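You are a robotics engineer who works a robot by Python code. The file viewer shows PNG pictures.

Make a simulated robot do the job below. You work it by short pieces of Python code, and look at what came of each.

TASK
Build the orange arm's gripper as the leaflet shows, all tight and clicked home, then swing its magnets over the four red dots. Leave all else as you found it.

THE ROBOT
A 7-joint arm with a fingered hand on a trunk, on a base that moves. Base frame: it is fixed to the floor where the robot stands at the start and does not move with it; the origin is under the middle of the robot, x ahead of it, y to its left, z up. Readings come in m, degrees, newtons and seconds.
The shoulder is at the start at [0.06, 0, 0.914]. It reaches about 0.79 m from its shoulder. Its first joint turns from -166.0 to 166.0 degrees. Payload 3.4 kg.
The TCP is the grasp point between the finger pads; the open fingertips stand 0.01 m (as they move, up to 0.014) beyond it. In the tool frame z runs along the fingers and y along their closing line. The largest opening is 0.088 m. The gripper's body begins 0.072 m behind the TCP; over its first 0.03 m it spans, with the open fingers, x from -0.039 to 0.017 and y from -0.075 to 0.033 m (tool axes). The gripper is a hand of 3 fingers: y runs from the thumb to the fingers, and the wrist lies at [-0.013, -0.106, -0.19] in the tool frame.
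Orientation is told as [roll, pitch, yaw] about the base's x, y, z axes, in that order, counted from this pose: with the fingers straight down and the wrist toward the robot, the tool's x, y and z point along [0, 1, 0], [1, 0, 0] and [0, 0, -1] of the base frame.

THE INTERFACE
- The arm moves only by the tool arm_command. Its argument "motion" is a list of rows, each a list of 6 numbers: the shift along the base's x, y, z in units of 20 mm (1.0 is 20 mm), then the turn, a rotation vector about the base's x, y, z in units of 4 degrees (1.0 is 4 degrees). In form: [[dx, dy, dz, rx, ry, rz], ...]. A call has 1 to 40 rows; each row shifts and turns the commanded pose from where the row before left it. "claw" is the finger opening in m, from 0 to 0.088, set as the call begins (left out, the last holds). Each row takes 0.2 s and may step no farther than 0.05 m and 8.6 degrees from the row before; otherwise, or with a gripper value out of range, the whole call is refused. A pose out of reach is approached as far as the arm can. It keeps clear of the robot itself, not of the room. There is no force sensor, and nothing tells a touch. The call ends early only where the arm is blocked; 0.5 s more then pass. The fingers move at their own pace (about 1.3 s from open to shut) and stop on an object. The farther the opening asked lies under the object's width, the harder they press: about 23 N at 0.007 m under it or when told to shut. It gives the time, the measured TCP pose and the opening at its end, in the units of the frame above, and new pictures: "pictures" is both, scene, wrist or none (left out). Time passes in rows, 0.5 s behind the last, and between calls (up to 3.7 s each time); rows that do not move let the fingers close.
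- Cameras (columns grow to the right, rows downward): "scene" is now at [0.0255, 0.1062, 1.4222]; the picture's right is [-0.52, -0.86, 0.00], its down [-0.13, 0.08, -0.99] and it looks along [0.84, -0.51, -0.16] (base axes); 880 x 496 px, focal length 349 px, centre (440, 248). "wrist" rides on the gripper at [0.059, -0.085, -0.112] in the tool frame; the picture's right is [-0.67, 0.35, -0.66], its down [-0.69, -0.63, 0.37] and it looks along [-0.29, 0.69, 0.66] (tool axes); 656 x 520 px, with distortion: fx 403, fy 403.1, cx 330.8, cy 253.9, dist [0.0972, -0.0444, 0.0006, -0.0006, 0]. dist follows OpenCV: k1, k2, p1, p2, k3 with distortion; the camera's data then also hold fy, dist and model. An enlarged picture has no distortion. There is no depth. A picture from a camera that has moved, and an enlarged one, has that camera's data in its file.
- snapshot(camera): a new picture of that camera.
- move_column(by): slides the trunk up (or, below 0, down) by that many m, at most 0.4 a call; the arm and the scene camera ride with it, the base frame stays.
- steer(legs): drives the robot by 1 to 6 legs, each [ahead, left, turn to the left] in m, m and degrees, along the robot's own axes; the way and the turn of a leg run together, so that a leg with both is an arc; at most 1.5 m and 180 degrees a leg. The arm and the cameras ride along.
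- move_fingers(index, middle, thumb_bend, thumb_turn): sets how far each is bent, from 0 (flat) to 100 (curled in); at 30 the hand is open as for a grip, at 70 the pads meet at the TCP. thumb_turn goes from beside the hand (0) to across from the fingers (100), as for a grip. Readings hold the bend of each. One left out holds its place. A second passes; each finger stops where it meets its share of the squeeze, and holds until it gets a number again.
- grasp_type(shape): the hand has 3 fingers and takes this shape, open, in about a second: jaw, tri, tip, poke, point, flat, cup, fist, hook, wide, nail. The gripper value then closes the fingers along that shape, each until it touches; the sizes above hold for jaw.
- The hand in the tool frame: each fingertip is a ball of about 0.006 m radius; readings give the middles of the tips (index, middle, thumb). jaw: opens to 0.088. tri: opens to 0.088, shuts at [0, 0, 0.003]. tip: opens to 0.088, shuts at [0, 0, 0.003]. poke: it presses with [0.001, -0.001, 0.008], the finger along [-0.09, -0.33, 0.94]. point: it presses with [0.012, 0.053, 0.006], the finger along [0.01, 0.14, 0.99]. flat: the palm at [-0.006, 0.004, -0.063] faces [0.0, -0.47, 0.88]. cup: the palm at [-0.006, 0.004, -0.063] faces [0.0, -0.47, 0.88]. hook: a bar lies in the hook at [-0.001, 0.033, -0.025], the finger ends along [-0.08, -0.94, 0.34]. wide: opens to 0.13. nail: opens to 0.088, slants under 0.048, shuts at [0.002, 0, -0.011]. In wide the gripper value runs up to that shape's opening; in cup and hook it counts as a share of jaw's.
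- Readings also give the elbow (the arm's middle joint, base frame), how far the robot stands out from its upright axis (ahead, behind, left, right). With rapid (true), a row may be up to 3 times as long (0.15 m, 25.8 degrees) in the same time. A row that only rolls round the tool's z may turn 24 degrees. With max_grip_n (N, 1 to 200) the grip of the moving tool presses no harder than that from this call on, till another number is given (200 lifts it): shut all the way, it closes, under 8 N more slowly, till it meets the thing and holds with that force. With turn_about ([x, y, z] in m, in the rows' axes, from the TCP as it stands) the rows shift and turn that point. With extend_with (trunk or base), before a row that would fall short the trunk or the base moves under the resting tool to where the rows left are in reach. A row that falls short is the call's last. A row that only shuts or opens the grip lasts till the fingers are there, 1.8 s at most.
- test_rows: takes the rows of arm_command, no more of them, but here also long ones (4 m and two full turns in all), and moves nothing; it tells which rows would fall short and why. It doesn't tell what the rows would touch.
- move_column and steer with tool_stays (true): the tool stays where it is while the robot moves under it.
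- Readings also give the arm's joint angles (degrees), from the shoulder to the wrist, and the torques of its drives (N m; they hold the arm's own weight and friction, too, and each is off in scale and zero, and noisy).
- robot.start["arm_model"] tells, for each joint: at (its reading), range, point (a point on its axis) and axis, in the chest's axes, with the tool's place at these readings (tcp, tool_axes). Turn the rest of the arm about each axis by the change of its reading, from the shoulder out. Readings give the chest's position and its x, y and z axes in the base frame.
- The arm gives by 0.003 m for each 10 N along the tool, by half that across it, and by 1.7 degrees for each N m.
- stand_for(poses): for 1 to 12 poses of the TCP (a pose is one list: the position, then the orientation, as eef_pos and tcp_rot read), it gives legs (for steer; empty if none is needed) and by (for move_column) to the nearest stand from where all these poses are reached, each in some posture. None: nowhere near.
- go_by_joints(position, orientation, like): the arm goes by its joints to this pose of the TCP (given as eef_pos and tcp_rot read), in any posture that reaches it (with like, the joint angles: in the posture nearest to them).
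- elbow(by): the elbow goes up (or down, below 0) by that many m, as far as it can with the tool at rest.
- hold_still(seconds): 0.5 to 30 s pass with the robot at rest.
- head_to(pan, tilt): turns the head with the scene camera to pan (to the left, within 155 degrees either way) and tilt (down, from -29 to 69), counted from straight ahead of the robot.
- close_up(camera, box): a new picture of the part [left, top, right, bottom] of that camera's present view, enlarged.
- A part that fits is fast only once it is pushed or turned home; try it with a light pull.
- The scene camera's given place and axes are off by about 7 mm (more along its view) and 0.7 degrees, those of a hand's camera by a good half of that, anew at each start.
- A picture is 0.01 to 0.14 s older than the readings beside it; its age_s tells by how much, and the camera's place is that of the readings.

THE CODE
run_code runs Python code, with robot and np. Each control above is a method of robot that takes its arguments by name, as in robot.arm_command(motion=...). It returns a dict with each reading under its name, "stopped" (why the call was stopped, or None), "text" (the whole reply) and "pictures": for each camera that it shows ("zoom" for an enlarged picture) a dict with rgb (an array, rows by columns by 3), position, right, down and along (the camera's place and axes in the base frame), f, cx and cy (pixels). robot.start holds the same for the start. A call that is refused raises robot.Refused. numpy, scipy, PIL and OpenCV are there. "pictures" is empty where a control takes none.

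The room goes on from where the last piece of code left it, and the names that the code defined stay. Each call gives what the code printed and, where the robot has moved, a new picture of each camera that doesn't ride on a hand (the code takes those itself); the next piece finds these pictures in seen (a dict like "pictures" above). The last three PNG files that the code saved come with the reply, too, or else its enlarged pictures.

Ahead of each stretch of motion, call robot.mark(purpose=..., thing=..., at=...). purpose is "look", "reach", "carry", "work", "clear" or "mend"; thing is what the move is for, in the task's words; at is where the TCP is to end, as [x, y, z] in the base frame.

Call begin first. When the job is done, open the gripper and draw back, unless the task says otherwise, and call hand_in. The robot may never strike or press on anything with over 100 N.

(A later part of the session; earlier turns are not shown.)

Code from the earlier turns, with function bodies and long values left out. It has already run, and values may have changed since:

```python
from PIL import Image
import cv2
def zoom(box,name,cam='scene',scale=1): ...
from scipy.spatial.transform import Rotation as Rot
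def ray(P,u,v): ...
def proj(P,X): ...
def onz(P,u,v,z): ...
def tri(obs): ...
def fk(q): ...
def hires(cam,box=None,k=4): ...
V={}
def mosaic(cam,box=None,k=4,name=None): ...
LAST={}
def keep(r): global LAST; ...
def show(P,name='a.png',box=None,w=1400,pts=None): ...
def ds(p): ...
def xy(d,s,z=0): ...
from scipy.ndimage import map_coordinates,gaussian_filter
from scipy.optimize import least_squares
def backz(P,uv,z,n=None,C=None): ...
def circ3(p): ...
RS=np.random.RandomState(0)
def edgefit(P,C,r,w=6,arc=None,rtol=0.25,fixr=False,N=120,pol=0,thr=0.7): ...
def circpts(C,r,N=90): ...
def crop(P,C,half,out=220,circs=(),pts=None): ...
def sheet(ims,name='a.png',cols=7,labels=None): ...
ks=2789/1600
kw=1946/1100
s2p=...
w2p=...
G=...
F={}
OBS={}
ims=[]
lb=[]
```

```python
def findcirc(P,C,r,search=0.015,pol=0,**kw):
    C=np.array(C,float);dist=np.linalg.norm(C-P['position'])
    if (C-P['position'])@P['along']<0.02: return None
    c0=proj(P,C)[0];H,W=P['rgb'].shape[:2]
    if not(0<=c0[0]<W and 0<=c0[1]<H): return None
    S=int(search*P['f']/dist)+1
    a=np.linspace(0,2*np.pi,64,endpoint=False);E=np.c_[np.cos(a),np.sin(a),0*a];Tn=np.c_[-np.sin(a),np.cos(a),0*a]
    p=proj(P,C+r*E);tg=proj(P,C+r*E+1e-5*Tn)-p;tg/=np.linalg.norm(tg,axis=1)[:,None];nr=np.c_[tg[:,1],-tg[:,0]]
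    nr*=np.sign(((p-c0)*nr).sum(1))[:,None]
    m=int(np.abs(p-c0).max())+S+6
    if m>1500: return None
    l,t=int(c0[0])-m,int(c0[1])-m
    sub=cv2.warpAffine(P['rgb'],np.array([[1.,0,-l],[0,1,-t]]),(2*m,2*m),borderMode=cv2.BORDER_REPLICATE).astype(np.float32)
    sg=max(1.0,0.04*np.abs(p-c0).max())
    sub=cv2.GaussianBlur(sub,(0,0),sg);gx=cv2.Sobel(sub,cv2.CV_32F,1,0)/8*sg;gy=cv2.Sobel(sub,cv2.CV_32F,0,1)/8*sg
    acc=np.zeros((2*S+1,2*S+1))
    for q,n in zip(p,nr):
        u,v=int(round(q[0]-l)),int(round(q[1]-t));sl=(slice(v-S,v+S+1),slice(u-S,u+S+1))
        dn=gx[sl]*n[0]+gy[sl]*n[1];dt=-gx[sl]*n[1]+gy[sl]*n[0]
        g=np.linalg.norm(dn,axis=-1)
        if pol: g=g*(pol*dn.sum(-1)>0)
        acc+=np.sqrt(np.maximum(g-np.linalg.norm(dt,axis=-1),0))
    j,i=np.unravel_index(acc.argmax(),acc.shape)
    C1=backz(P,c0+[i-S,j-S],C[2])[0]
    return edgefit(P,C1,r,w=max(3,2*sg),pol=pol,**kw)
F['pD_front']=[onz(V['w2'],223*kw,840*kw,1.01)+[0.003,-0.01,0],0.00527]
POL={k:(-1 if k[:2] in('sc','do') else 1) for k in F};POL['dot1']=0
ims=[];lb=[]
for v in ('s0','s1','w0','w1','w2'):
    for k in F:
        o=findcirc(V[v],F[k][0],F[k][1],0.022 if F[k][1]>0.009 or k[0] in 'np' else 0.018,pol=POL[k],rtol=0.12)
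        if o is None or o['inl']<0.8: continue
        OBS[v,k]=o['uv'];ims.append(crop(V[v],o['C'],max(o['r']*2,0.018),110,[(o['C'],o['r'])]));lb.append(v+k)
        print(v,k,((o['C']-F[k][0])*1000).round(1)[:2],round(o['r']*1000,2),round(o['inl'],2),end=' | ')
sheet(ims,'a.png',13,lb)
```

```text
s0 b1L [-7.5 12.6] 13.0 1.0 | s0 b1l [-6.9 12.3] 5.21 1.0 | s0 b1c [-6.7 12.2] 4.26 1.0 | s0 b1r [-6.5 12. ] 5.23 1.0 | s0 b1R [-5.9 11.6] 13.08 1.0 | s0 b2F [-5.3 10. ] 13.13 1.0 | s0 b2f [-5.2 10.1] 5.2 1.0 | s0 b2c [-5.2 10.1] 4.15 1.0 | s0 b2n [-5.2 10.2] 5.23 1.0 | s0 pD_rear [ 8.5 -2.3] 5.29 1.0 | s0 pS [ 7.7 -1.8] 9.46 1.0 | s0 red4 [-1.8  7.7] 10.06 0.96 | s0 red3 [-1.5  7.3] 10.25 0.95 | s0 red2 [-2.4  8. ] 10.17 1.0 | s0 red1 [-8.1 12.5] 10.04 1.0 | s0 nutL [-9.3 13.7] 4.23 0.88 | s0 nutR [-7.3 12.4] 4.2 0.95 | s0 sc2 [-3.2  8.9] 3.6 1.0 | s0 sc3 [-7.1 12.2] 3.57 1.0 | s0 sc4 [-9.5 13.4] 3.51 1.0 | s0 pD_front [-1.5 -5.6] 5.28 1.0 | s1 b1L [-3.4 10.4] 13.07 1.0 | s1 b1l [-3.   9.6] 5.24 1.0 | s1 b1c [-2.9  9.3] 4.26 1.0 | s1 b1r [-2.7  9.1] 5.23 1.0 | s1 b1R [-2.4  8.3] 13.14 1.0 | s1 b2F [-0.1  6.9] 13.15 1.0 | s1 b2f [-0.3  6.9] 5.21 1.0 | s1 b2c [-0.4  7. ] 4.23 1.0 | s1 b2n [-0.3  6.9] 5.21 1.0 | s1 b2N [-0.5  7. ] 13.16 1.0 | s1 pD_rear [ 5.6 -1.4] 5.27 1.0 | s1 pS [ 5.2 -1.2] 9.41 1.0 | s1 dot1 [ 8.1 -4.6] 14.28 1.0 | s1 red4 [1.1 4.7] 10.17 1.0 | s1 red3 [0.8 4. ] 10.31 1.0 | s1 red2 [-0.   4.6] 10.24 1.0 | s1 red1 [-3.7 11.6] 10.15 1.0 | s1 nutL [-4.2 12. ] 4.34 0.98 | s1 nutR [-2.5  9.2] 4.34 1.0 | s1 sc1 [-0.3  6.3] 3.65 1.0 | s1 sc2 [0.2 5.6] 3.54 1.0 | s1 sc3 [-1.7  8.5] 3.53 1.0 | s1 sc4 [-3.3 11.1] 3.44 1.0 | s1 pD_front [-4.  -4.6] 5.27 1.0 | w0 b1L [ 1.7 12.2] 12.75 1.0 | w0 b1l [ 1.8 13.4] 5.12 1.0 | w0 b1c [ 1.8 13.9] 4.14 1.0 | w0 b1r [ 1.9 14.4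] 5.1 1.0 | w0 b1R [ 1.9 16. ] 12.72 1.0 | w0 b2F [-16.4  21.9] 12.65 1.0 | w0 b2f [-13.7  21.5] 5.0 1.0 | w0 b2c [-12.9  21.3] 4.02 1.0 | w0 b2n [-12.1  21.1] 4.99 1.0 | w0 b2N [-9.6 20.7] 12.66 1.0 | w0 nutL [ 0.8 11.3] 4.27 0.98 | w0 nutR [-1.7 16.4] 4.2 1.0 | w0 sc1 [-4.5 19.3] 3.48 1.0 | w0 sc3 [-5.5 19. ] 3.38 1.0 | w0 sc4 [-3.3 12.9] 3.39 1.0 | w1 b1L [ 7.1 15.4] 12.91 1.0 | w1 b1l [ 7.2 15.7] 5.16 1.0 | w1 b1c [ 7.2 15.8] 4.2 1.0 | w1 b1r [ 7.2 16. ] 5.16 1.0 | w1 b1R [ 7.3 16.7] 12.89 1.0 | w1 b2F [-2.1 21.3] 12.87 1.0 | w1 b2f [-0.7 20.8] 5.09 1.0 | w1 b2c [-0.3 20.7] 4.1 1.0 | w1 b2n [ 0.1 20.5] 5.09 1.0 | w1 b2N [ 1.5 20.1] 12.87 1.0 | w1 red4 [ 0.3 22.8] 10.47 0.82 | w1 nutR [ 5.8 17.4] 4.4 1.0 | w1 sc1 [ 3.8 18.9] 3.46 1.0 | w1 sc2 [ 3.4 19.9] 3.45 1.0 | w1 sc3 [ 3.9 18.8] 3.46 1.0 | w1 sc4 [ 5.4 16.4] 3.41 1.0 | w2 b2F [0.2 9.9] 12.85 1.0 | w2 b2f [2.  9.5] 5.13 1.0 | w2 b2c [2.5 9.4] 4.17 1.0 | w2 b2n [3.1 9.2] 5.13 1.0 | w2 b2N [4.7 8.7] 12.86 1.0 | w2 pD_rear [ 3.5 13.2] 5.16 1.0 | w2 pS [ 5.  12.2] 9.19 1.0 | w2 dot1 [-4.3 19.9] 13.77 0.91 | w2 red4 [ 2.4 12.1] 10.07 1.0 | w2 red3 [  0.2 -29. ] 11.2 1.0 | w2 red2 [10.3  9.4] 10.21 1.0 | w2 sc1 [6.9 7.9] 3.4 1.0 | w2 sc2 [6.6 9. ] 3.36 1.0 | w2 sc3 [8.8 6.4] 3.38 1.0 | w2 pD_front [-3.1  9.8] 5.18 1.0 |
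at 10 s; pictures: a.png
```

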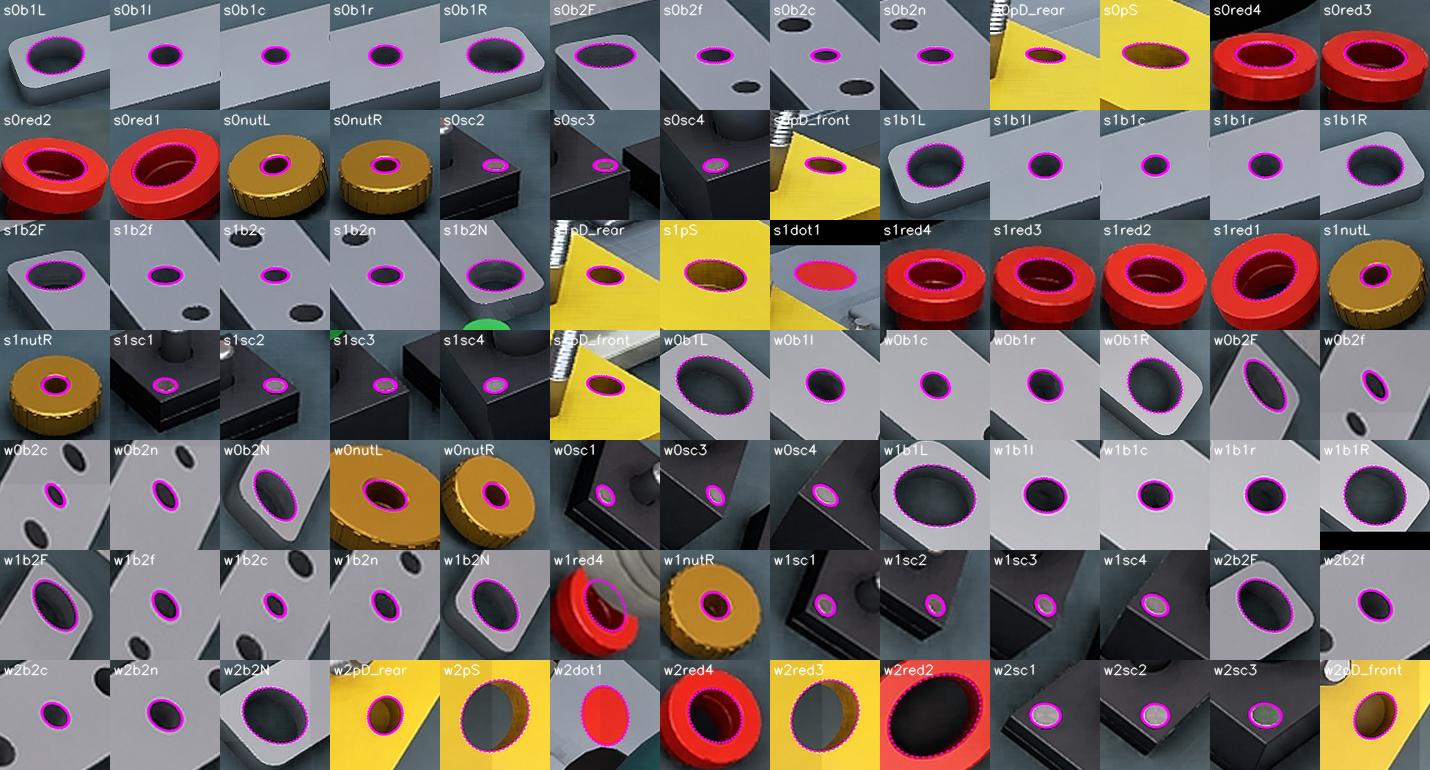

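```python
for k in (('w2','red3'),('w1','red4')): OBS.pop(k,None)
from scipy.sparse import lil_matrix
def Rof(P):
    M=np.c_[P['right'],P['down'],P['along']];u,_,vt=np.linalg.svd(M);return u@vt
MOUNT={'scene':np.zeros(7),'wrist':np.zeros(7)}
VN={}
def corrected(P,vn=None,mount=None):
    P0=P.get('raw',P);m=MOUNT[P0['cam']] if mount is None else mount
    vn=np.zeros(6) if vn is None else vn
    R=Rof(P0);pos=P0['position']+R@m[:3]*1e-3+vn[:3]*1e-3
    R=Rot.from_rotvec(np.radians(vn[3:])).as_matrix()@R@Rot.from_rotvec(np.radians(m[3:6])).as_matrix()
    Q=dict(P0);Q.update(position=pos,right=R[:,0],down=R[:,1],along=R[:,2],f=P0['f']*(1+m[6]*1e-2),raw=P0)
    return Q
LEVEL=[['b1L','b1l','b1c','b1r','b1R','b2F','b2f','b2c','b2n','b2N'],['red1','red2','red3','red4'],['pD_rear','pS','pD_front'],['nutL','nutR'],['sc1','sc2'],['sc3','sc4']]
SIG={'scene':(1.2,0.1),'wrist':(1.2,0.12)}
def bundle(verbose=True,fsig=0.02):
    views=sorted({v for v,k in OBS});feats=sorted({k for v,k in OBS})
    vi={v:14+6*i for i,v in enumerate(views)};n0=14+6*len(views);fi={k:n0+3*i for i,k in enumerate(feats)}
    x0=np.r_[MOUNT['scene'],MOUNT['wrist'],np.concatenate([VN.get(v,np.zeros(6)) for v in views]),np.concatenate([F[k][0]*1e3 for k in feats])]
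    byv={v:[k for k in feats if (v,k) in OBS] for v in views};uv={v:np.array([OBS[v,k] for k in byv[v]]) for v in views}
    def res(x,det=False):
        out=[];d={}
        for v in views:
            P=corrected(V[v],x[vi[v]:vi[v]+6],x[:7] if V[v]['cam']=='scene' else x[7:14])
            X=np.array([x[fi[k]:fi[k]+3] for k in byv[v]])*1e-3
            e=(proj(P,X)-uv[v]);dist=np.linalg.norm(X-P['position'],axis=1)
            sg=np.sqrt(0.35**2+(0.00004*P['f']/dist)**2)
            w=e/sg[:,None];w=w/np.sqrt(np.sqrt(1+(w/2)**2))
            out.append(w.ravel());d[v]=e*dist[:,None]/P['f']*1e3
            s=SIG[V[v]['cam']];out.append(x[vi[v]:vi[v]+6]/np.repeat(s,3))
        out.append(x[:7]/[5,5,8,.6,.6,.6,fsig]);out.append(x[7:14]/[3,3,4,.4,.4,.4,fsig])
        for g in LEVEL:
            zs=np.array([x[fi[k]+2] for k in g if k in fi])
            if len(zs)>1: out.append((zs-zs.mean())/0.1)
        out.append((x[n0:]-x0[n0:])/100)
        return d if det else np.concatenate(out)
    o=least_squares(res,x0,method='lm',max_nfev=20000,diff_step=None);x=o.x
    MOUNT['scene']=x[:7].copy();MOUNT['wrist']=x[7:14].copy()
    cov=np.linalg.inv(o.jac.T@o.jac);sd=np.sqrt(np.diag(cov))
    for v in views: VN[v]=x[vi[v]:vi[v]+6].copy();V[v]=corrected(V[v],VN[v])
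    for k in feats: F[k][0]=x[fi[k]:fi[k]+3]*1e-3
    if verbose:
        print('chi2/n',2*o.cost/(len(o.fun)-len(x)));print('scene',x[:7].round(2),sd[:7].round(2));print('wrist',x[7:14].round(2),sd[7:14].round(2))
        d=res(x,True)
        for v in views:
            e=np.linalg.norm(d[v],axis=1);print(v,VN[v].round(2),'n',len(e),'rms mm',np.sqrt((e**2).mean()).round(2),'worst',byv[v][e.argmax()],e.max().round(2))
    return {k:sd[fi[k]:fi[k]+3] for k in feats}
sd=bundle(fsig=1.0)
for k in F: print(k,F[k][0],sd[k].round(1),ds(F[k][0]))
```

```text
chi2/n 0.05020988657379955
scene [-1.64 -2.92  9.99 -0.37 -0.27  0.44 -0.02] [2.76 2.69 3.83 0.09 0.13 0.12 0.39]
wrist [ 0.61  1.45 -1.94 -0.43  0.29  0.23 -0.02] [2.54 2.52 3.46 0.14 0.1  0.13 0.31]
s0 [-0.22 -0.2   0.07  0.   -0.   -0.  ] n 21 rms mm 0.03 worst red2 0.05
s1 [-0.13 -0.17 -0.04 -0.01 -0.   -0.01] n 24 rms mm 0.03 worst sc2 0.08
s2 [ 0.56  0.5  -0.07  0.02  0.01  0.01] n 23 rms mm 0.03 worst red2 0.05
w0 [ 0.01  0.27  0.06  0.02 -0.03 -0.03] n 15 rms mm 0.04 worst b2N 0.06
w1 [-0.33 -0.47  0.15 -0.03  0.09  0.01] n 15 rms mm 0.04 worst sc1 0.08
w2 [ 0.08  0.05 -0.11  0.01 -0.06 -0.03] n 14 rms mm 0.04 worst sc3 0.07
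b1L [0.5893 0.0591 0.8734] [3.2 2.5 3.3] [0.1261 0.2446 0.8734]
b1l [ 0.5918 -0.0158  0.8734] [3.2 2.5 3.3] [0.1121 0.3182 0.8734]
b1c [ 0.5927 -0.0407  0.8734] [3.2 2.5 3.3] [0.1075 0.3427 0.8734]
b1r [ 0.5935 -0.0657  0.8734] [3.2 2.5 3.3] [0.1028 0.3673 0.8734]
b1R [ 0.5961 -0.1406  0.8734] [3.3 2.5 3.3] [0.0888 0.4409 0.8734]
b2F [ 1.1764 -0.2039  0.8734] [3.7 3.  3.4] [0.641  0.6303 0.8734]
b2f [ 1.1017 -0.2093  0.8734] [3.6 2.9 3.4] [0.567  0.6191 0.8734]
b2c [ 1.0768 -0.211   0.8734] [3.6 2.9 3.4] [0.5423 0.6153 0.8734]
b2n [ 1.052  -0.2128  0.8734] [3.6 2.8 3.4] [0.5177 0.6116 0.8734]
b2N [ 0.9772 -0.2182  0.8734] [3.5 2.8 3.4] [0.4436 0.6004 0.8734]
pD_rear [ 0.8009 -0.4805  1.0011] [3.6 3.  3.2] [0.2139 0.8175 1.0011]
pS [ 0.7467 -0.4669  1.0011] [3.5 3.  3.2] [0.164  0.7924 1.0011]
dot1 [ 1.0013 -0.5864  0.9253] [4.  3.5 3.4] [0.3861 0.9649 0.9253]
red4 [ 1.0221 -0.3701  0.881 ] [3.7 3.  3.3] [0.454  0.7584 0.881 ]
red3 [ 0.7883 -0.4511  0.881 ] [3.6 3.  3.3] [0.2081 0.786  0.881 ]
red2 [ 0.6691 -0.4061  0.8809] [3.6 2.8 3.3] [0.1017 0.716  0.8809]
red1 [0.5837 0.2562 0.881 ] [3.2 2.6 3.3] [0.164  0.0511 0.881 ]
nutL [0.6107 0.1464 0.876 ] [3.1 2.5 3.3] [0.1662 0.1641 0.876 ]
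nutR [ 0.7202 -0.1084  0.876 ] [3.3 2.5 3.3] [0.217  0.4368 0.876 ]
sc1 [ 0.8314 -0.2194  0.8749] [3.4 2.6 3.4] [0.3011 0.5695 0.8749]
sc2 [ 0.8459 -0.2849  0.8749] [3.4 2.7 3.4] [0.3008 0.6366 0.8749]
sc3 [ 0.8181 -0.1828  0.8949] [3.3 2.6 3.3] [0.2961 0.5309 0.8949]
sc4 [0.7629 0.0676 0.8949] [3.2 2.5 3.3] [0.2973 0.2745 0.8949]
pD_front [ 0.7033 -0.502   1.0012] [3.6 3.  3.2] [0.114  0.8171 1.0012]
at 10 s; pictures: none, as the robot has not moved
```

```python
sd=bundle(fsig=0.02)
for v in ('w0','w1','w2'):
    P=V[v]['raw'];print(v,P['position'],P['rd']['eef_pos'],P['rd']['tcp_rot'])
G2={'dw1':tri([(V['s2'],*(np.array(s2p['dw1'])*ks)),(V['w2'],*(np.array(w2p['dw1'])*kw))]),'dw2':tri([(V['s2'],*(np.array(s2p['dw2'])*ks)),(V['w2'],*(np.array(w2p['dw2'])*kw))]),
'studR':tri([(V['s2'],1340*ks,194*ks),(V['w2'],304*kw,673*kw)]),'yk':tri([(V['s2'],*(np.array([516-135,145-190])*6.)),(V['w2'],522*kw,503*kw)])}
for k,v in G2.items(): print(k,v,ds(v[0]))
ims=[];lb=[]
for k in ('dw1','dw2','studR'):
    for v in ('s0','s1','s2','w1','w2'):
        ims.append(crop(V[v],G2[k][0]-[0,0,0.005 if k[0]=='d' else 0.015],0.016 if k[0]=='d' else 0.025,280,pts=[G2[k][0]]));lb.append(v+k)
sheet(ims,'a.png',5,lb)
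```

```text
chi2/n 0.04462046071384293
scene [-1.7  -2.79 10.43 -0.36 -0.28  0.44  0.  ] [2.76 2.69 3.64 0.07 0.13 0.12 0.02]
wrist [ 0.46  1.44 -1.45 -0.42  0.29  0.23 -0.  ] [2.54 2.52 3.45 0.13 0.1  0.13 0.02]
s0 [-0.23 -0.18  0.05  0.   -0.   -0.  ] n 21 rms mm 0.03 worst red2 0.05
s1 [-0.17 -0.14 -0.02 -0.01 -0.   -0.01] n 24 rms mm 0.03 worst sc2 0.08
s2 [ 0.61  0.46 -0.08  0.02  0.01  0.01] n 23 rms mm 0.03 worst red2 0.05
w0 [ 0.01  0.3   0.02  0.02 -0.03 -0.03] n 15 rms mm 0.04 worst b2N 0.06
w1 [-0.35 -0.46  0.14 -0.03  0.09  0.01] n 15 rms mm 0.04 worst sc1 0.08
w2 [ 0.13  0.03 -0.12  0.   -0.06 -0.03] n 14 rms mm 0.04 worst sc3 0.07
w0 [ 0.2956 -0.0712  1.3426] [0.3792, -0.1289, 1.2303] [-0.1, 0.0, 0.0]
w1 [ 0.296  -0.0702  1.5223] [0.3823, -0.1292, 1.4107] [0.0, 0.0, 0.0]
w2 [ 0.6032 -0.3533  1.523 ] [0.6993, -0.392, 1.4102] [-0.2, 0.0, 12.6]
dw1 (array([ 0.8476, -0.23  ,  0.8855]), [0.00032511794245934287, 0.00032511794245936834]) [0.3145 0.5834 0.8855]
dw2 (array([ 0.8561, -0.2693,  0.8853]), [0.00047630309969859006, 0.0004763030996986018]) [0.3142 0.6236 0.8853]
studR (array([ 0.7939, -0.4549,  1.033 ]), [0.00010341632206917512, 0.00010341632206908504]) [0.2127 0.791  1.033 ]
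yk (array([ 0.8843, -0.437 ,  1.2147]), [1.1533303911374666e-05, 1.1533303911231726e-05]) [0.3049 0.7934 1.2147]
at 10 s; pictures: a.png
```

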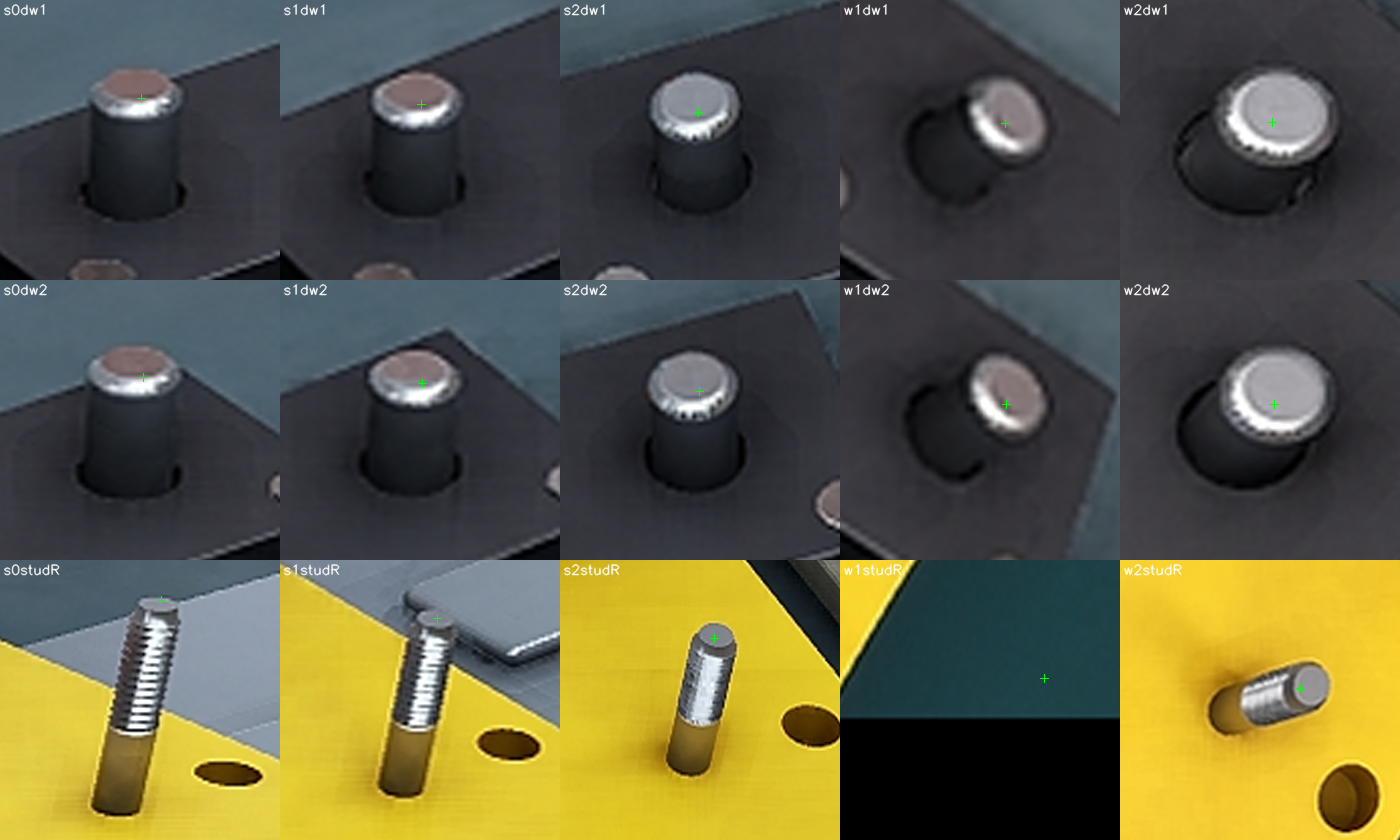

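```python
def multifit(name,C,r,views,search=0.002,iters=2,mininl=0.5,store=False,**kw):
    C=np.array(C,float)
    for it in range(iters):
        os_={}
        for v in views:
            o=findcirc(V[v],C,r,search,**kw) if it==0 else edgefit(V[v],C,r,w=3,**kw)
            if o is not None and o['inl']>mininl: os_[v]=o
        C,e=tri([(V[v],*o['uv']) for v,o in os_.items()]);r=np.median([o['r'] for o in os_.values()])
    print(name,C,'r',round(r*1000,2),{v:(round(ee*1000,2),round(o['inl'],2),round(o['r']*1000,2)) for (v,o),ee in zip(os_.items(),e)})
    F[name]=[C,r]
    if store:
        for v,o in os_.items(): OBS[v,name]=o['uv']
    return C,r
def uncrop(P,C,half,out,u,v):
    c=proj(P,C)[0];h=P['f']*half/np.linalg.norm(np.array(C)-P['position']);s=out/(2*h)
    return np.array([u%out,v%out])/s+c-h
for k,cl in (('dw1',{'s0':(135,84),'s1':(415,90),'s2':(694,97),'w1':(1015,115),'w2':(1281,105)}),('dw2',{'s0':(135,361),'s1':(415,367),'s2':(692,374),'w1':(1015,392),'w2':(1281,387)})):
    X,e=tri([(V[v],*uncrop(V[v],G2[k][0]-[0,0,0.005],0.016,280,*p)) for v,p in cl.items()]);print(k,X,np.array(e)*1000);F[k]=[X,0.0035]
X,e=tri([(V[v],*uncrop(V[v],G2['studR'][0]-[0,0,0.015],0.025,280,*p)) for v,p in {'s0':(158,604),'s1':(435,618),'s2':(716,635),'w2':(1309,686)}.items()]);print(X,np.array(e)*1000);F['studR']=[X,0.003]
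RB=np.array([[0,1,0],[1,0,0],[0,0,-1.]]).T
def Rtool(rot): return Rot.from_euler('xyz',rot,degrees=True).as_matrix()@RB
CM=[];CO=[]
for v in ('w0','w1','w2'):
    P=V[v]['raw'];Rt=Rtool(P['rd']['tcp_rot']);CM.append(Rt.T@Rof(P));CO.append(Rt.T@(P['position']-P['rd']['eef_pos']))
print(np.array(CO));print(CM[0],CM[1],CM[2],sep='\n')
RCM=Rot.from_matrix(np.array(CM)).mean().as_matrix();CPOS=np.array([0.059,-0.085,-0.112])
def toolpose(P):
    "tool pose from a (corrected) wrist view"
    m=MOUNT['wrist'] if 'raw' in P else np.zeros(7)
    R=Rof(P)@Rot.from_rotvec(np.radians(m[3:6])).as_matrix().T;pos=P['position']-R@m[:3]*1e-3
    Rt=R@RCM.T;return pos-Rt@CPOS,Rt
def rpy(Rt): return Rot.from_matrix(Rt@RB.T).as_euler('xyz',degrees=True)
p,Rt=toolpose(V['w2']);print(p,rpy(Rt))
sF=corrected(mosaic('scene',[490,10,636,92],6),VN['s2'])
tips=p+np.array(LAST['fingertips'])@Rt.T
ims=[]
def ballpts(P,C,r):
    d=C-P['position'];d/=np.linalg.norm(d);a=np.cross(d,[0,0,1.]);a/=np.linalg.norm(a);b=np.cross(d,a);t=np.linspace(0,2*np.pi,17)
    return np.r_[[C],C+r*(np.cos(t)[:,None]*a+np.sin(t)[:,None]*b)]
for P in (sF,V['w2']):
    for t in tips: ims.append(crop(P,t,0.018,400,pts=ballpts(P,t,0.006)))
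sheet(ims,'a.png',3)
```

```text
dw1 [ 0.8485 -0.2296  0.8869] [0.1496 0.0691 0.1404 0.4406 0.4126]
dw2 [ 0.8569 -0.2687  0.8871] [0.176  0.0217 0.2286 0.2319 0.1825]
[ 0.7957 -0.4559  1.0318] [0.0925 0.1114 0.0883 0.1222]
[[ 0.0575 -0.0836 -0.1124]
 [ 0.059  -0.0863 -0.1116]
 [ 0.0583 -0.0853 -0.113 ]]
[[-0.6704 -0.6854 -0.2843]
 [ 0.3487 -0.6292  0.6946]
 [-0.6549  0.3666  0.6608]]
[[-0.6702 -0.6853 -0.2849]
 [ 0.3476 -0.629   0.6954]
 [-0.6558  0.367   0.6597]]
[[-0.6719 -0.685  -0.2817]
 [ 0.35   -0.6288  0.6943]
 [-0.6528  0.3679  0.6622]]
[ 0.6992 -0.3925  1.411 ] [-0.0925  0.0001 12.6132]
at 10 s; pictures: a.png
```

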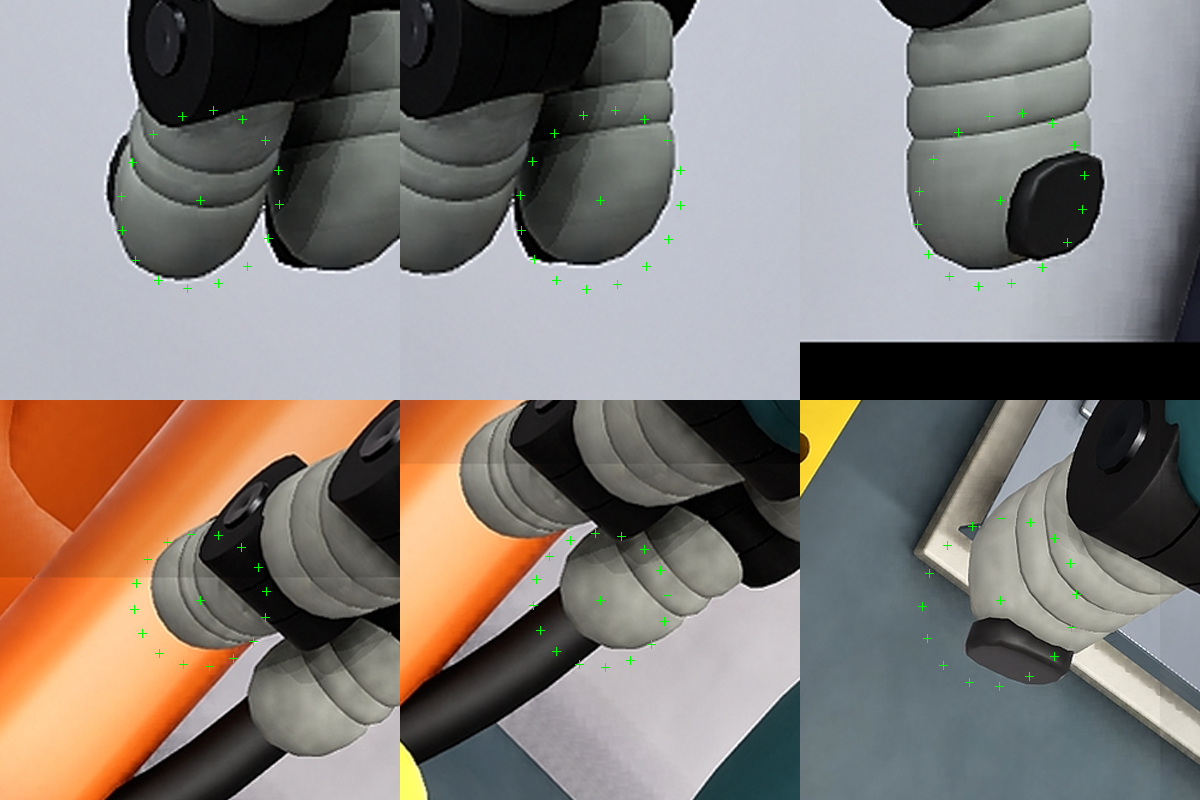

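```python
ims=[]
for k in ('pD_rear','pD_front'):
    C,r=F[k]
    ims.append(crop(V['w2'],C,0.009,350))
    ims.append(crop(V['w2'],C,0.009,350,[(C-[0,0,0.008],r,(255,0,255)),(C-[0,0,0.010],r,(0,255,0)),(C-[0,0,0.012],r,(0,255,255))]))
C=F['dw1'][0]
for v in ('s0','s2','w2'):
    ims.append(crop(V[v],C-[0,0,0.007],0.012,350,[(C-[0,0,0.012],0.005,(255,0,255)),(C-[0,0,0.014],0.005,(0,255,0)),(C-[0,0,0.0015],0.005,(0,255,255))]))
C=F['pS'][0]
ims.append(crop(V['w2'],C,0.014,350,[(C-[0,0,0.012],0.0095,(255,0,255)),(C-[0,0,0.016],0.0095,(0,255,0))]))
sheet(ims,'a.png',4)
```

```text
at 10 s; pictures: a.png
```

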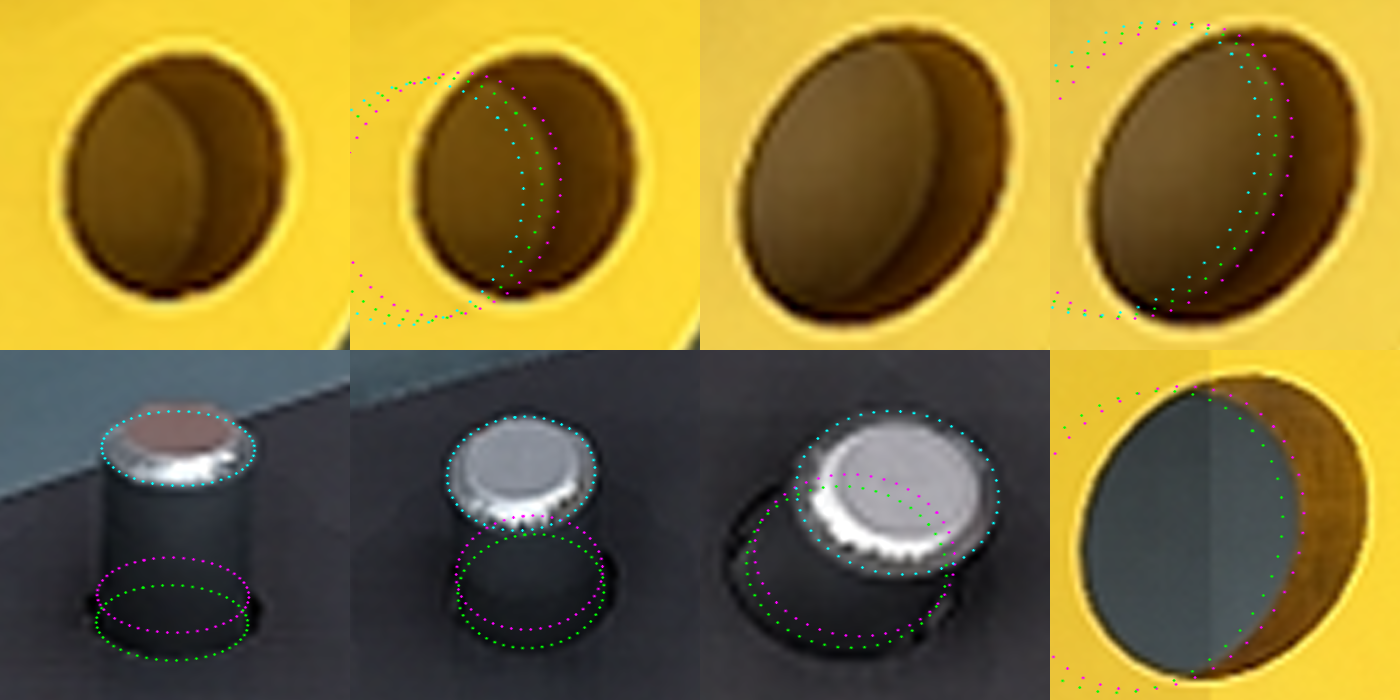

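```python
from scipy.spatial.transform import Slerp
CMD=dict(p=np.array([0.6992,-0.3923,1.4106]),R=Rtool([0,0,12.6]))
LOG=[]
def asR(o,cur):
    if o is None: return cur
    o=np.array(o,float)
    if o.ndim==0: return Rtool([0,0,float(o)])
    return o if o.ndim==2 else Rtool(o)
def plan(wps,v=0.04,w=7.5,blend=0.03,acc=0.012,vend=0.004,v0=0.0):
    ps=[CMD['p'].copy()];Rs=[CMD['R'].copy()]
    for wp in wps:
        p,o=wp if isinstance(wp,tuple) else (wp,None)
        ps.append(np.array(p,float));Rs.append(asR(o,Rs[-1]))
    k=v/w   # m per degree
    P=[ps[0]];Q=[Rot.from_matrix(Rs[0]).as_quat()]
    for i in range(1,len(ps)):
        ang=np.degrees(Rot.from_matrix(Rs[i]@Rs[i-1].T).magnitude());L=max(np.linalg.norm(ps[i]-ps[i-1]),ang*k);n=max(1,int(np.ceil(L/0.0005)))
        t=np.linspace(0,1,n+1)[1:];P+=list(ps[i-1]+t[:,None]*(ps[i]-ps[i-1]));Q+=list(Slerp([0,1],Rot.from_matrix([Rs[i-1],Rs[i]]))(t).as_quat())
    P=np.array(P);Q=np.array(Q)
    for i in range(1,len(Q)):
        if Q[i]@Q[i-1]<0: Q[i]*=-1
    n=len(P)
    if len(ps)>2 and blend>0:
        A=np.c_[P,Q];cs=np.r_[np.zeros((1,7)),np.cumsum(A,0)];i=np.arange(n);h=np.minimum(np.minimum(i,n-1-i),int(blend/0.0005))
        A=(cs[i+h+1]-cs[i-h])/(2*h+1)[:,None];P=A[:,:3];Q=A[:,3:]
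    RR=Rot.from_quat(Q);dl=np.maximum(np.linalg.norm(np.diff(P,axis=0),axis=1),np.degrees((RR[1:]*RR[:-1].inv()).magnitude())*k)
    S=np.r_[0,np.cumsum(dl+1e-12)];L=S[-1]
    m=1
    while True:
        i=np.arange(m);st=np.minimum(np.minimum(v0+acc*(i+1),v),vend+acc*(m-1-i))
        if st.sum()>=L-1e-9: break
        m+=1
    s=np.minimum(np.cumsum(st)*L/st.sum(),L)
    Pp=np.c_[[np.interp(s,S,P[:,j]) for j in range(3)]].T;Rr=Slerp(S,RR)(s)
    rows=[];p0=CMD['p'];r0=Rot.from_matrix(CMD['R'])
    for j in range(m):
        rows.append([*((Pp[j]-p0)/0.02),*(np.degrees((Rr[j]*r0.inv()).as_rotvec())/4)]);p0=Pp[j];r0=Rr[j]
    return [[float(x) for x in r_] for r_ in rows]
def send(rows,quiet=False,**kw):
    global RW
    r=None
    for i in range(0,len(rows),40):
        part=rows[i:i+40];r=keep(robot.arm_command(motion=part,pictures='wrist',**kw))
        for q in part:
            CMD['p']=CMD['p']+np.array(q[:3])*0.02;CMD['R']=Rot.from_rotvec(np.radians(np.array(q[3:])*4)).as_matrix()@CMD['R']
        if r['stopped']: print('STOPPED',r['stopped']);print(r['text']);break
    RW=r['pictures']['wrist'];p,Rt=toolpose(RW)
    LOG.append(dict(cp=CMD['p'].copy(),cR=CMD['R'].copy(),wp=p,wR=Rt,rd=dict(LAST)))
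    if not quiet: status()
    return r
def status():
    L=LOG[-1];r=L['rd']
    print('t',r['time_s'],'cmd',L['cp'],rpy(L['cR']).round(1),'| eef-cmd',((r['eef_pos']-L['cp'])*1e3).round(1),'cam-cmd',((L['wp']-L['cp'])*1e3).round(1),np.degrees(Rot.from_matrix(L['wR']@L['cR'].T).as_rotvec()).round(2),'gap',r['finger_gap'],'bend',r['bend'])
    print('   q',r['joint angles'],'tq',r['joint torques'],'trunk',r['trunk travel left (down, up)'][1],'tips',(np.array(r['fingertips'])*1e3).round(1).tolist())
def go(wps,v=0.04,w=7.5,blend=0.03,acc=0.012,vend=0.004,hold=0,quiet=False,**kw):
    return send(plan(wps,v,w,blend,acc,vend)+[[0.]*6]*hold,quiet,**kw)
def test(wps,**kw):
    rows=plan(wps,**kw);print(len(rows),robot.test_rows(motion=rows[:40])['text'])
def Z(h): return np.array([0,0,h])
YAW=12.6
def tcp_for(X,off,R): return np.array(X)-R@np.array(off)
Rg=Rtool([0,0,YAW])
grip=tcp_for(F['dw1'][0]-Z(0.0055),[-0.002,-0.001,0.003],Rg);print(grip)
test([grip+[-0.02,-0.01,0.16],grip+Z(0.025)])
robot.mark(purpose='reach',thing='dowel',at=list(grip))
r=go([grip+[-0.02,-0.01,0.16],grip+Z(0.025)],blend=0.08,claw=0.026)
print(r['text'])
Image.fromarray(RW['rgb']).save('a.png')
```

```text
[ 0.849  -0.2274  0.8844]
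17 every row is in reach
fingertips at the last pose, as now bent (base frame): [[0.897, -0.212, 0.907], [0.901, -0.226, 0.906], [0.802, -0.239, 0.908]]
t 13.4 cmd [ 0.849  -0.2274  0.9094] [ 0.   0.  12.6] | eef-cmd [ 1.9 -0.1 -1. ] cam-cmd [ 1.  -0.5 -0.3] [-0.18  0.   -0.04] gap 0.0247 bend [59.0, 59.0, 59.0, 100.0]
   q [1.2, 30.2, -1.1, 106.5, 15.0, 6.5, -16.3] tq [1.03, -10.54, -0.08, -4.37, 0.04, -0.49, 0.23] trunk 0.023 tips [[4.6, 18.4, 2.8], [-9.7, 18.0, 3.6], [-0.3, -20.8, 3.0]]
time_s: 13.4
eef_pos: [0.8509, -0.2275, 0.9084]
tcp_rot: [-0.2, 0.0, 12.6]
finger_gap: 0.0247
shape: jaw
bend: [59.0, 59.0, 59.0, 100.0]
fingertips: [[0.0046, 0.0184, 0.0028], [-0.0097, 0.018, 0.0036], [-0.0003, -0.0208, 0.003]]
joint angles: [1.2, 30.2, -1.1, 106.5, 15.0, 6.5, -16.3]
joint torques: [1.03, -10.54, -0.08, -4.37, 0.04, -0.49, 0.23]
elbow: [0.5129, -0.3064, 1.3021]
joints allow a turn about the tool's z of: [130.0, -120.0]
trunk travel left (down, up): [-0.567, 0.023]
robot x, y, heading: [0.2991, -0.3463, 12.4]
stands out: [0.614, 0.278, 0.27, 0.275]
chest position: [0.2989, -0.3493, 1.0922]
chest axes: [[0.9758, 0.2185, 0.0001], [-0.2185, 0.9758, -0.0005], [-0.0002, 0.0005, 1.0]]
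head pan, tilt: [-20.0, 44.0]
at 13 s; pictures: scene, a.png
```

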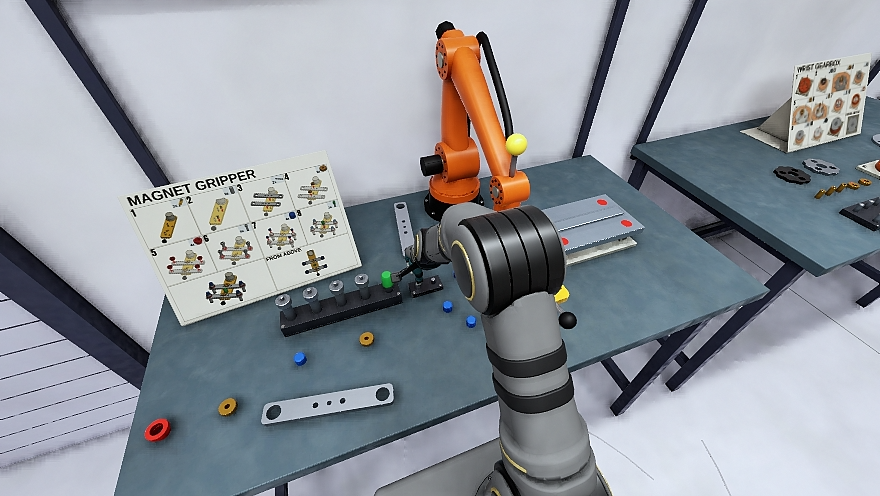

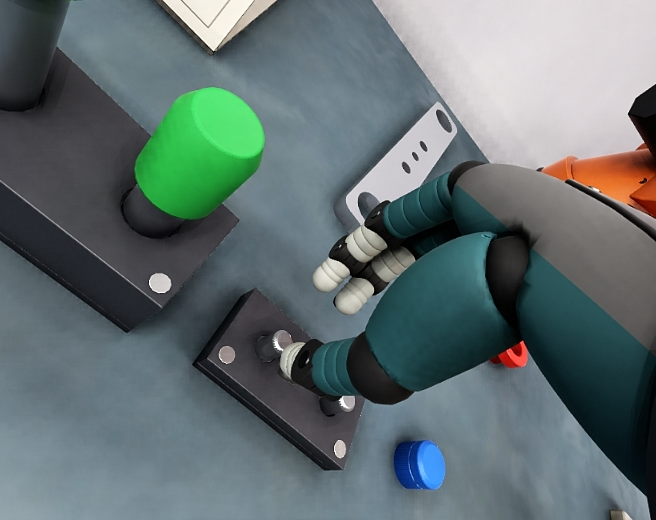

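```python
POL.update({'dw1':-1,'dw2':-1,'studR':0})
STATIC=set(POL)-{'dw1','dw2','studR'}
def detect(name,feats=None,search=0.005,mininl=0.75,verbose=True):
    P=V[name];got=[]
    for k in (feats or sorted(STATIC)):
        o=findcirc(P,F[k][0],F[k][1],search,pol=POL.get(k,0),rtol=0.1)
        if o is None or o['inl']<mininl or abs(o['r']/F[k][1]-1)>0.06: continue
        OBS[name,k]=o['uv'];got.append((k,((o['C']-F[k][0])*1e3)[:2].round(1).tolist()))
    if verbose: print(name,got)
    return got
def addview(name,cam,box=None,k=2,feats=None,search=0.005,verbose=True):
    V[name]=corrected(mosaic(cam,box,k),VN['s2'] if cam=='scene' else None)
    return detect(name,feats,search,verbose=verbose)
addview('w3','wrist',[130,90,540,480],2.5)
addview('s3','scene',[385,185,660,345],6)
for i,(u,v) in enumerate([(602,202),(625,223),(564,241)]):
    C=onz(corrected(dict(seen['scene'],cam='scene'),VN['s2']),u,v,F['dot1'][0][2]);o=findcirc(V['s3'],C,0.0142,0.008);print(o and (o['C'],o['r'],o['inl']))
    F['dot%d'%(i+2)]=[o['C'],o['r']] if o else [C,0.0142]
sd=bundle()
p,Rt=toolpose(V['w3']);print(p,rpy(Rt))
tips=p+np.array(LAST['fingertips'])@Rt.T
allp=np.concatenate([ballpts(V['w3'],t,0.006) for t in tips]);alls=np.concatenate([ballpts(V['s3'],t,0.006) for t in tips])
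sheet([crop(V['w3'],p-Z(0.01),0.04,700,[F['dw1']],allp),crop(V['s3'],p-Z(0.01),0.04,700,[F['dw1']],alls)],'a.png',2)
```

```text
w3 [('b2F', [-0.3, -0.9]), ('b2c', [0.2, -0.8]), ('b2f', [0.1, -0.8]), ('b2n', [0.4, -0.8]), ('sc1', [1.2, -0.7]), ('sc2', [1.1, -0.6]), ('sc3', [1.2, -0.7])]
s3 [('b2F', [-0.0, 0.0]), ('b2c', [-0.0, 0.0]), ('b2f', [-0.0, 0.0]), ('b2n', [0.0, 0.1]), ('sc1', [0.1, -0.0]), ('sc2', [0.1, 0.0]), ('sc3', [0.1, 0.0])]
(array([ 1.0447, -0.7812,  0.9248]), np.float64(0.01391784648514007), np.float64(1.0))
(array([ 0.9472, -0.8028,  0.9248]), np.float64(0.013934974295135351), np.float64(1.0))
(array([ 0.9043, -0.6078,  0.9248]), np.float64(0.01395297074796623), np.float64(0.5666666666666667))
chi2/n 0.044919772322821495
scene [-2.11 -2.77 10.22 -0.35 -0.25  0.47 -0.  ] [2.65 2.6  3.56 0.06 0.11 0.11 0.02]
wrist [ 0.27  1.43 -1.73 -0.42  0.32  0.26  0.  ] [2.5  2.42 3.39 0.11 0.09 0.11 0.02]
s0 [-0.3  -0.07 -0.03  0.    0.   -0.  ] n 21 rms mm 0.03 worst sc3 0.06
s1 [-0.3  -0.07  0.04 -0.    0.   -0.  ] n 24 rms mm 0.03 worst sc2 0.08
s2 [ 0.55  0.17 -0.04  0.01  0.01  0.  ] n 23 rms mm 0.03 worst red2 0.06
s3 [ 0.29  0.18 -0.01  0.01 -0.   -0.  ] n 7 rms mm 0.02 worst sc1 0.02
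w0 [ 0.28  0.28 -0.05  0.02 -0.01 -0.04] n 15 rms mm 0.04 worst sc1 0.06
w1 [-0.2  -0.49  0.18 -0.02  0.1   0.  ] n 15 rms mm 0.05 worst sc1 0.09
w2 [ 0.33 -0.17  0.05 -0.02 -0.06 -0.05] n 14 rms mm 0.03 worst red4 0.06
w3 [-0.64  0.18 -0.13  0.03 -0.04  0.03] n 7 rms mm 0.01 worst b2n 0.02
[ 0.8494 -0.2277  0.909 ] [-0.1551  0.0003 12.5915]
at 13 s; pictures: a.png
```

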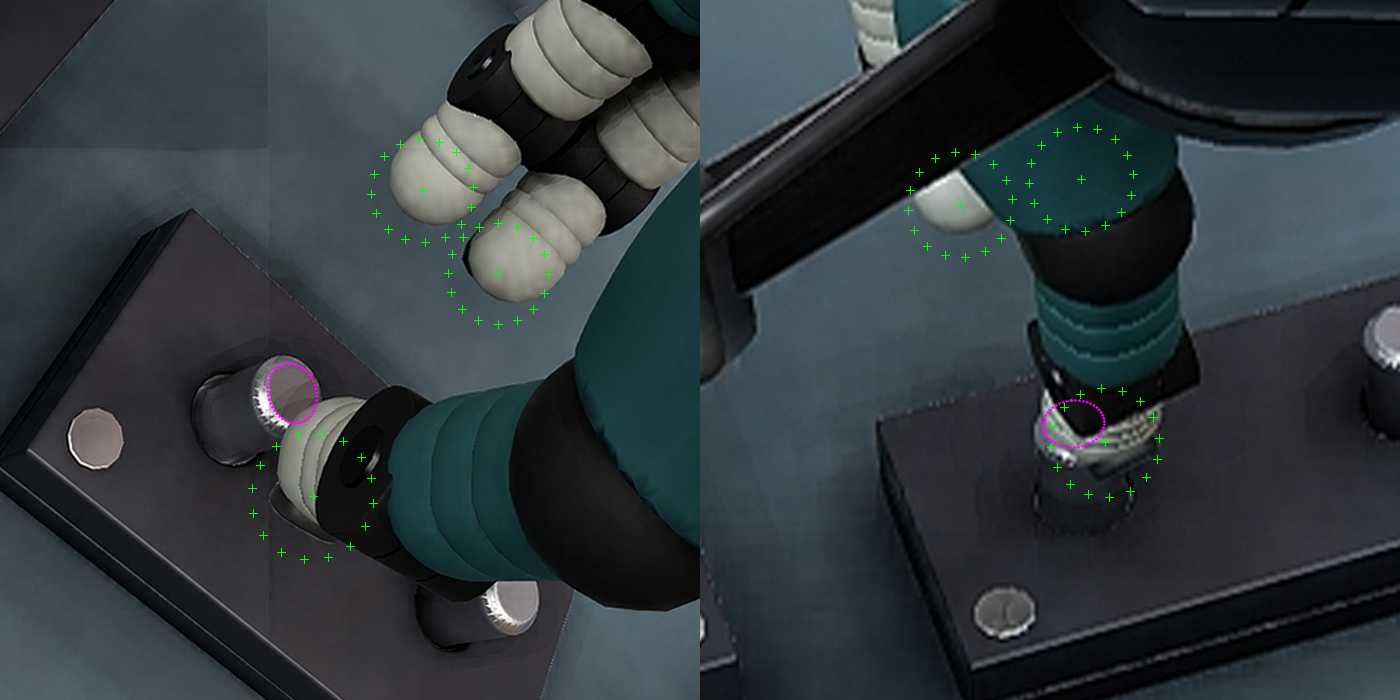

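```python
multifit('dw1',F['dw1'][0],0.0035,['s0','s1','s2','w2','w3'],search=0.001,rtol=0.15)
grip=tcp_for(F['dw1'][0]-Z(0.006),[-0.002,0.0,0.003],Rg)
go([grip],v=0.012,acc=0.005,vend=0.003)
r=send([[0.]*6],claw=0.0)
addview('w4','wrist',[130,150,480,480],2.5,feats=['sc1','sc2','sc3','b2F','b2c','b2f','b2n'])
show(V['w4'],'a.png',w=1000)
```

```text
dw1 [ 0.8491 -0.2298  0.8853] r 4.61 {'s0': (0.03, np.float64(0.72), np.float64(5.0)), 's1': (0.07, np.float64(1.0), np.float64(4.8)), 's2': (0.03, np.float64(0.92), np.float64(4.61)), 'w2': (0.09, np.float64(0.98), np.float64(4.15)), 'w3': (0.11, np.float64(0.63), np.float64(4.53))}
t 14.7 cmd [ 0.8487 -0.2278  0.8823] [ 0.   0.  12.6] | eef-cmd [ 2.2 -0.4  1.3] cam-cmd [ 1.4 -0.8  0.6] [-0.17  0.03  0.02] gap 0.0247 bend [59.0, 59.0, 59.0, 100.0]
   q [3.3, 34.0, 1.3, 106.3, 14.9, 2.8, -17.2] tq [0.71, -8.5, -0.16, -4.03, -0.05, -0.27, 0.16] trunk 0.023 tips [[4.6, 18.4, 2.8], [-9.7, 18.0, 3.6], [-0.3, -20.8, 3.0]]
t 16.6 cmd [ 0.8487 -0.2278  0.8823] [ 0.   0.  12.6] | eef-cmd [-1.5  1.2 -0.1] cam-cmd [-1.5  1.2  0.3] [-0.15  0.2   0.21] gap 0.0001 bend [72.0, 70.0, 68.0, 100.0]
   q [3.3, 33.9, 1.5, 106.7, 15.0, 2.8, -17.1] tq [3.23, -10.9, -1.99, -6.7, -0.13, -2.01, 0.09] trunk 0.023 tips [[5.1, 0.2, 0.9], [-9.7, 5.7, 3.1], [-1.0, -7.3, 2.3]]
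w4 [('sc1', [1.2, -0.1]), ('sc2', [1.3, -0.0]), ('sc3', [1.1, -0.2])]
at 17 s; pictures: scene, a.png
```

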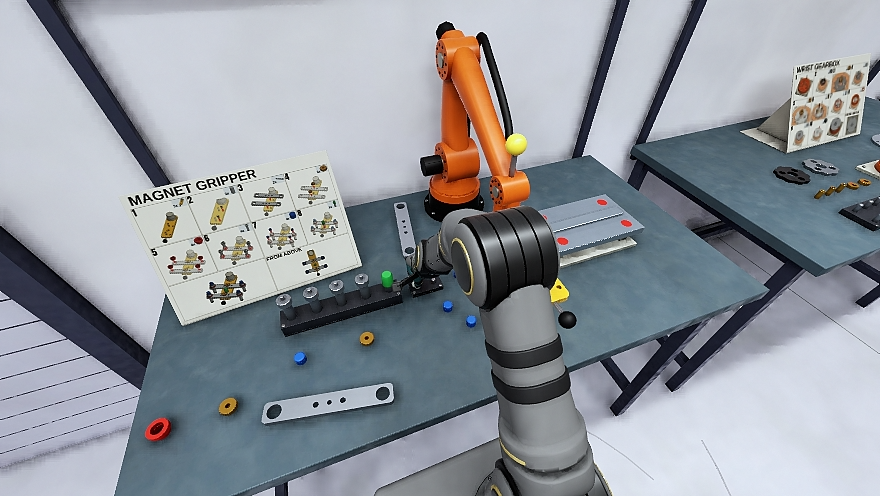

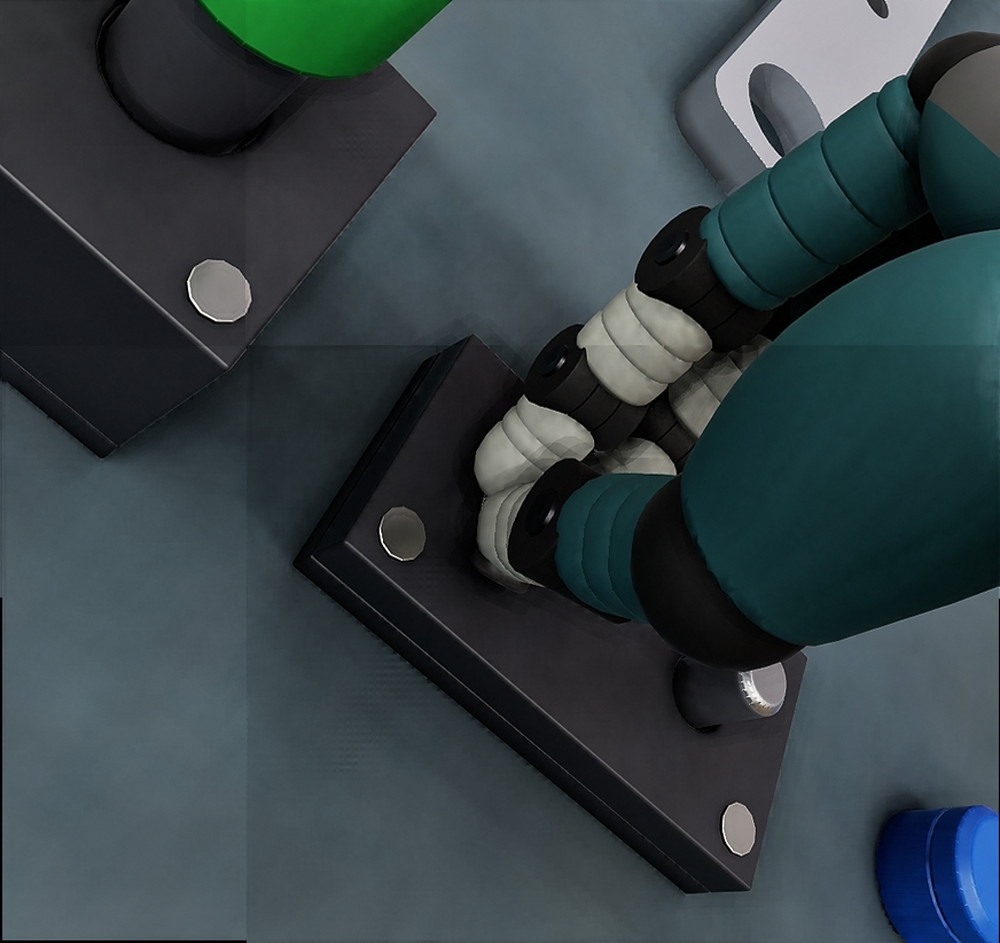

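```python
def solveview(name):
    "pose of one view from its observations, features fixed"
    P0=V[name];ks_=[k for v,k in OBS if v==name];X=np.array([F[k][0] for k in ks_]);uv=np.array([OBS[name,k] for k in ks_])
    s=SIG[P0['cam']];b=VN['s2'] if P0['cam']=='scene' else np.zeros(6)
    def res(x):
        P=corrected(P0,x);dist=np.linalg.norm(X-P['position'],axis=1);sg=np.sqrt(0.3**2+(0.00006*P['f']/dist)**2)
        w=(proj(P,X)-uv)/sg[:,None];w=w/np.sqrt(np.sqrt(1+(w/2)**2))
        return np.r_[w.ravel(),(x-b)/np.repeat(s,3)]
    o=least_squares(res,b.copy());VN[name]=o.x;V[name]=corrected(P0,o.x)
    P=V[name];e=np.linalg.norm(proj(P,X)-uv,axis=1)*np.linalg.norm(X-P['position'],axis=1)/P['f']*1e3
    print(name,'noise',o.x.round(2),'res',dict(zip(ks_,e.round(2).tolist())))
    return P
SIG={'scene':(0.6,0.03),'wrist':(0.8,0.07)}
solveview('w4')
for v in ('w3','w4'):
    p,Rt=toolpose(V[v]);print(v,p,rpy(Rt),'dowel in tool',(Rt.T@(F['dw1'][0]-p)*1e3).round(1))
print(circ3(np.array(LAST['fingertips'])[:,:2]*1e3))
sF=corrected(mosaic('scene',[385,250,470,300],6),VN['s3'])
tips=p+np.array(LAST['fingertips'])@Rt.T
wz=corrected(mosaic('wrist',[262,275,371,362],6),VN['w4'])
sheet([crop(wz,p-Z(0.004),0.018,600,[(F['dw1'][0],0.005),(F['dw1'][0]-Z(0.012),0.005)],tips),crop(sF,p-Z(0.004),0.025,600,[(F['dw1'][0],0.005),(F['dw1'][0]-Z(0.012),0.005)],tips)],'a.png',2)
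```

```text
w4 noise [-1.19  0.22  0.26  0.03  0.03 -0.07] res {'sc1': 0.01, 'sc2': 0.06, 'sc3': 0.03}
w3 [ 0.8494 -0.2277  0.909 ] [-0.1551  0.0003 12.5915] dowel in tool [-1.9 -0.8 23.7]
w4 [ 0.8459 -0.2264  0.8828] [-0.0671  0.2524 12.7342] dowel in tool [-4.   2.4 -2.5]
(array([-3.1453,  0.6755]), np.float64(8.25895949064432))
at 17 s; pictures: a.png
```

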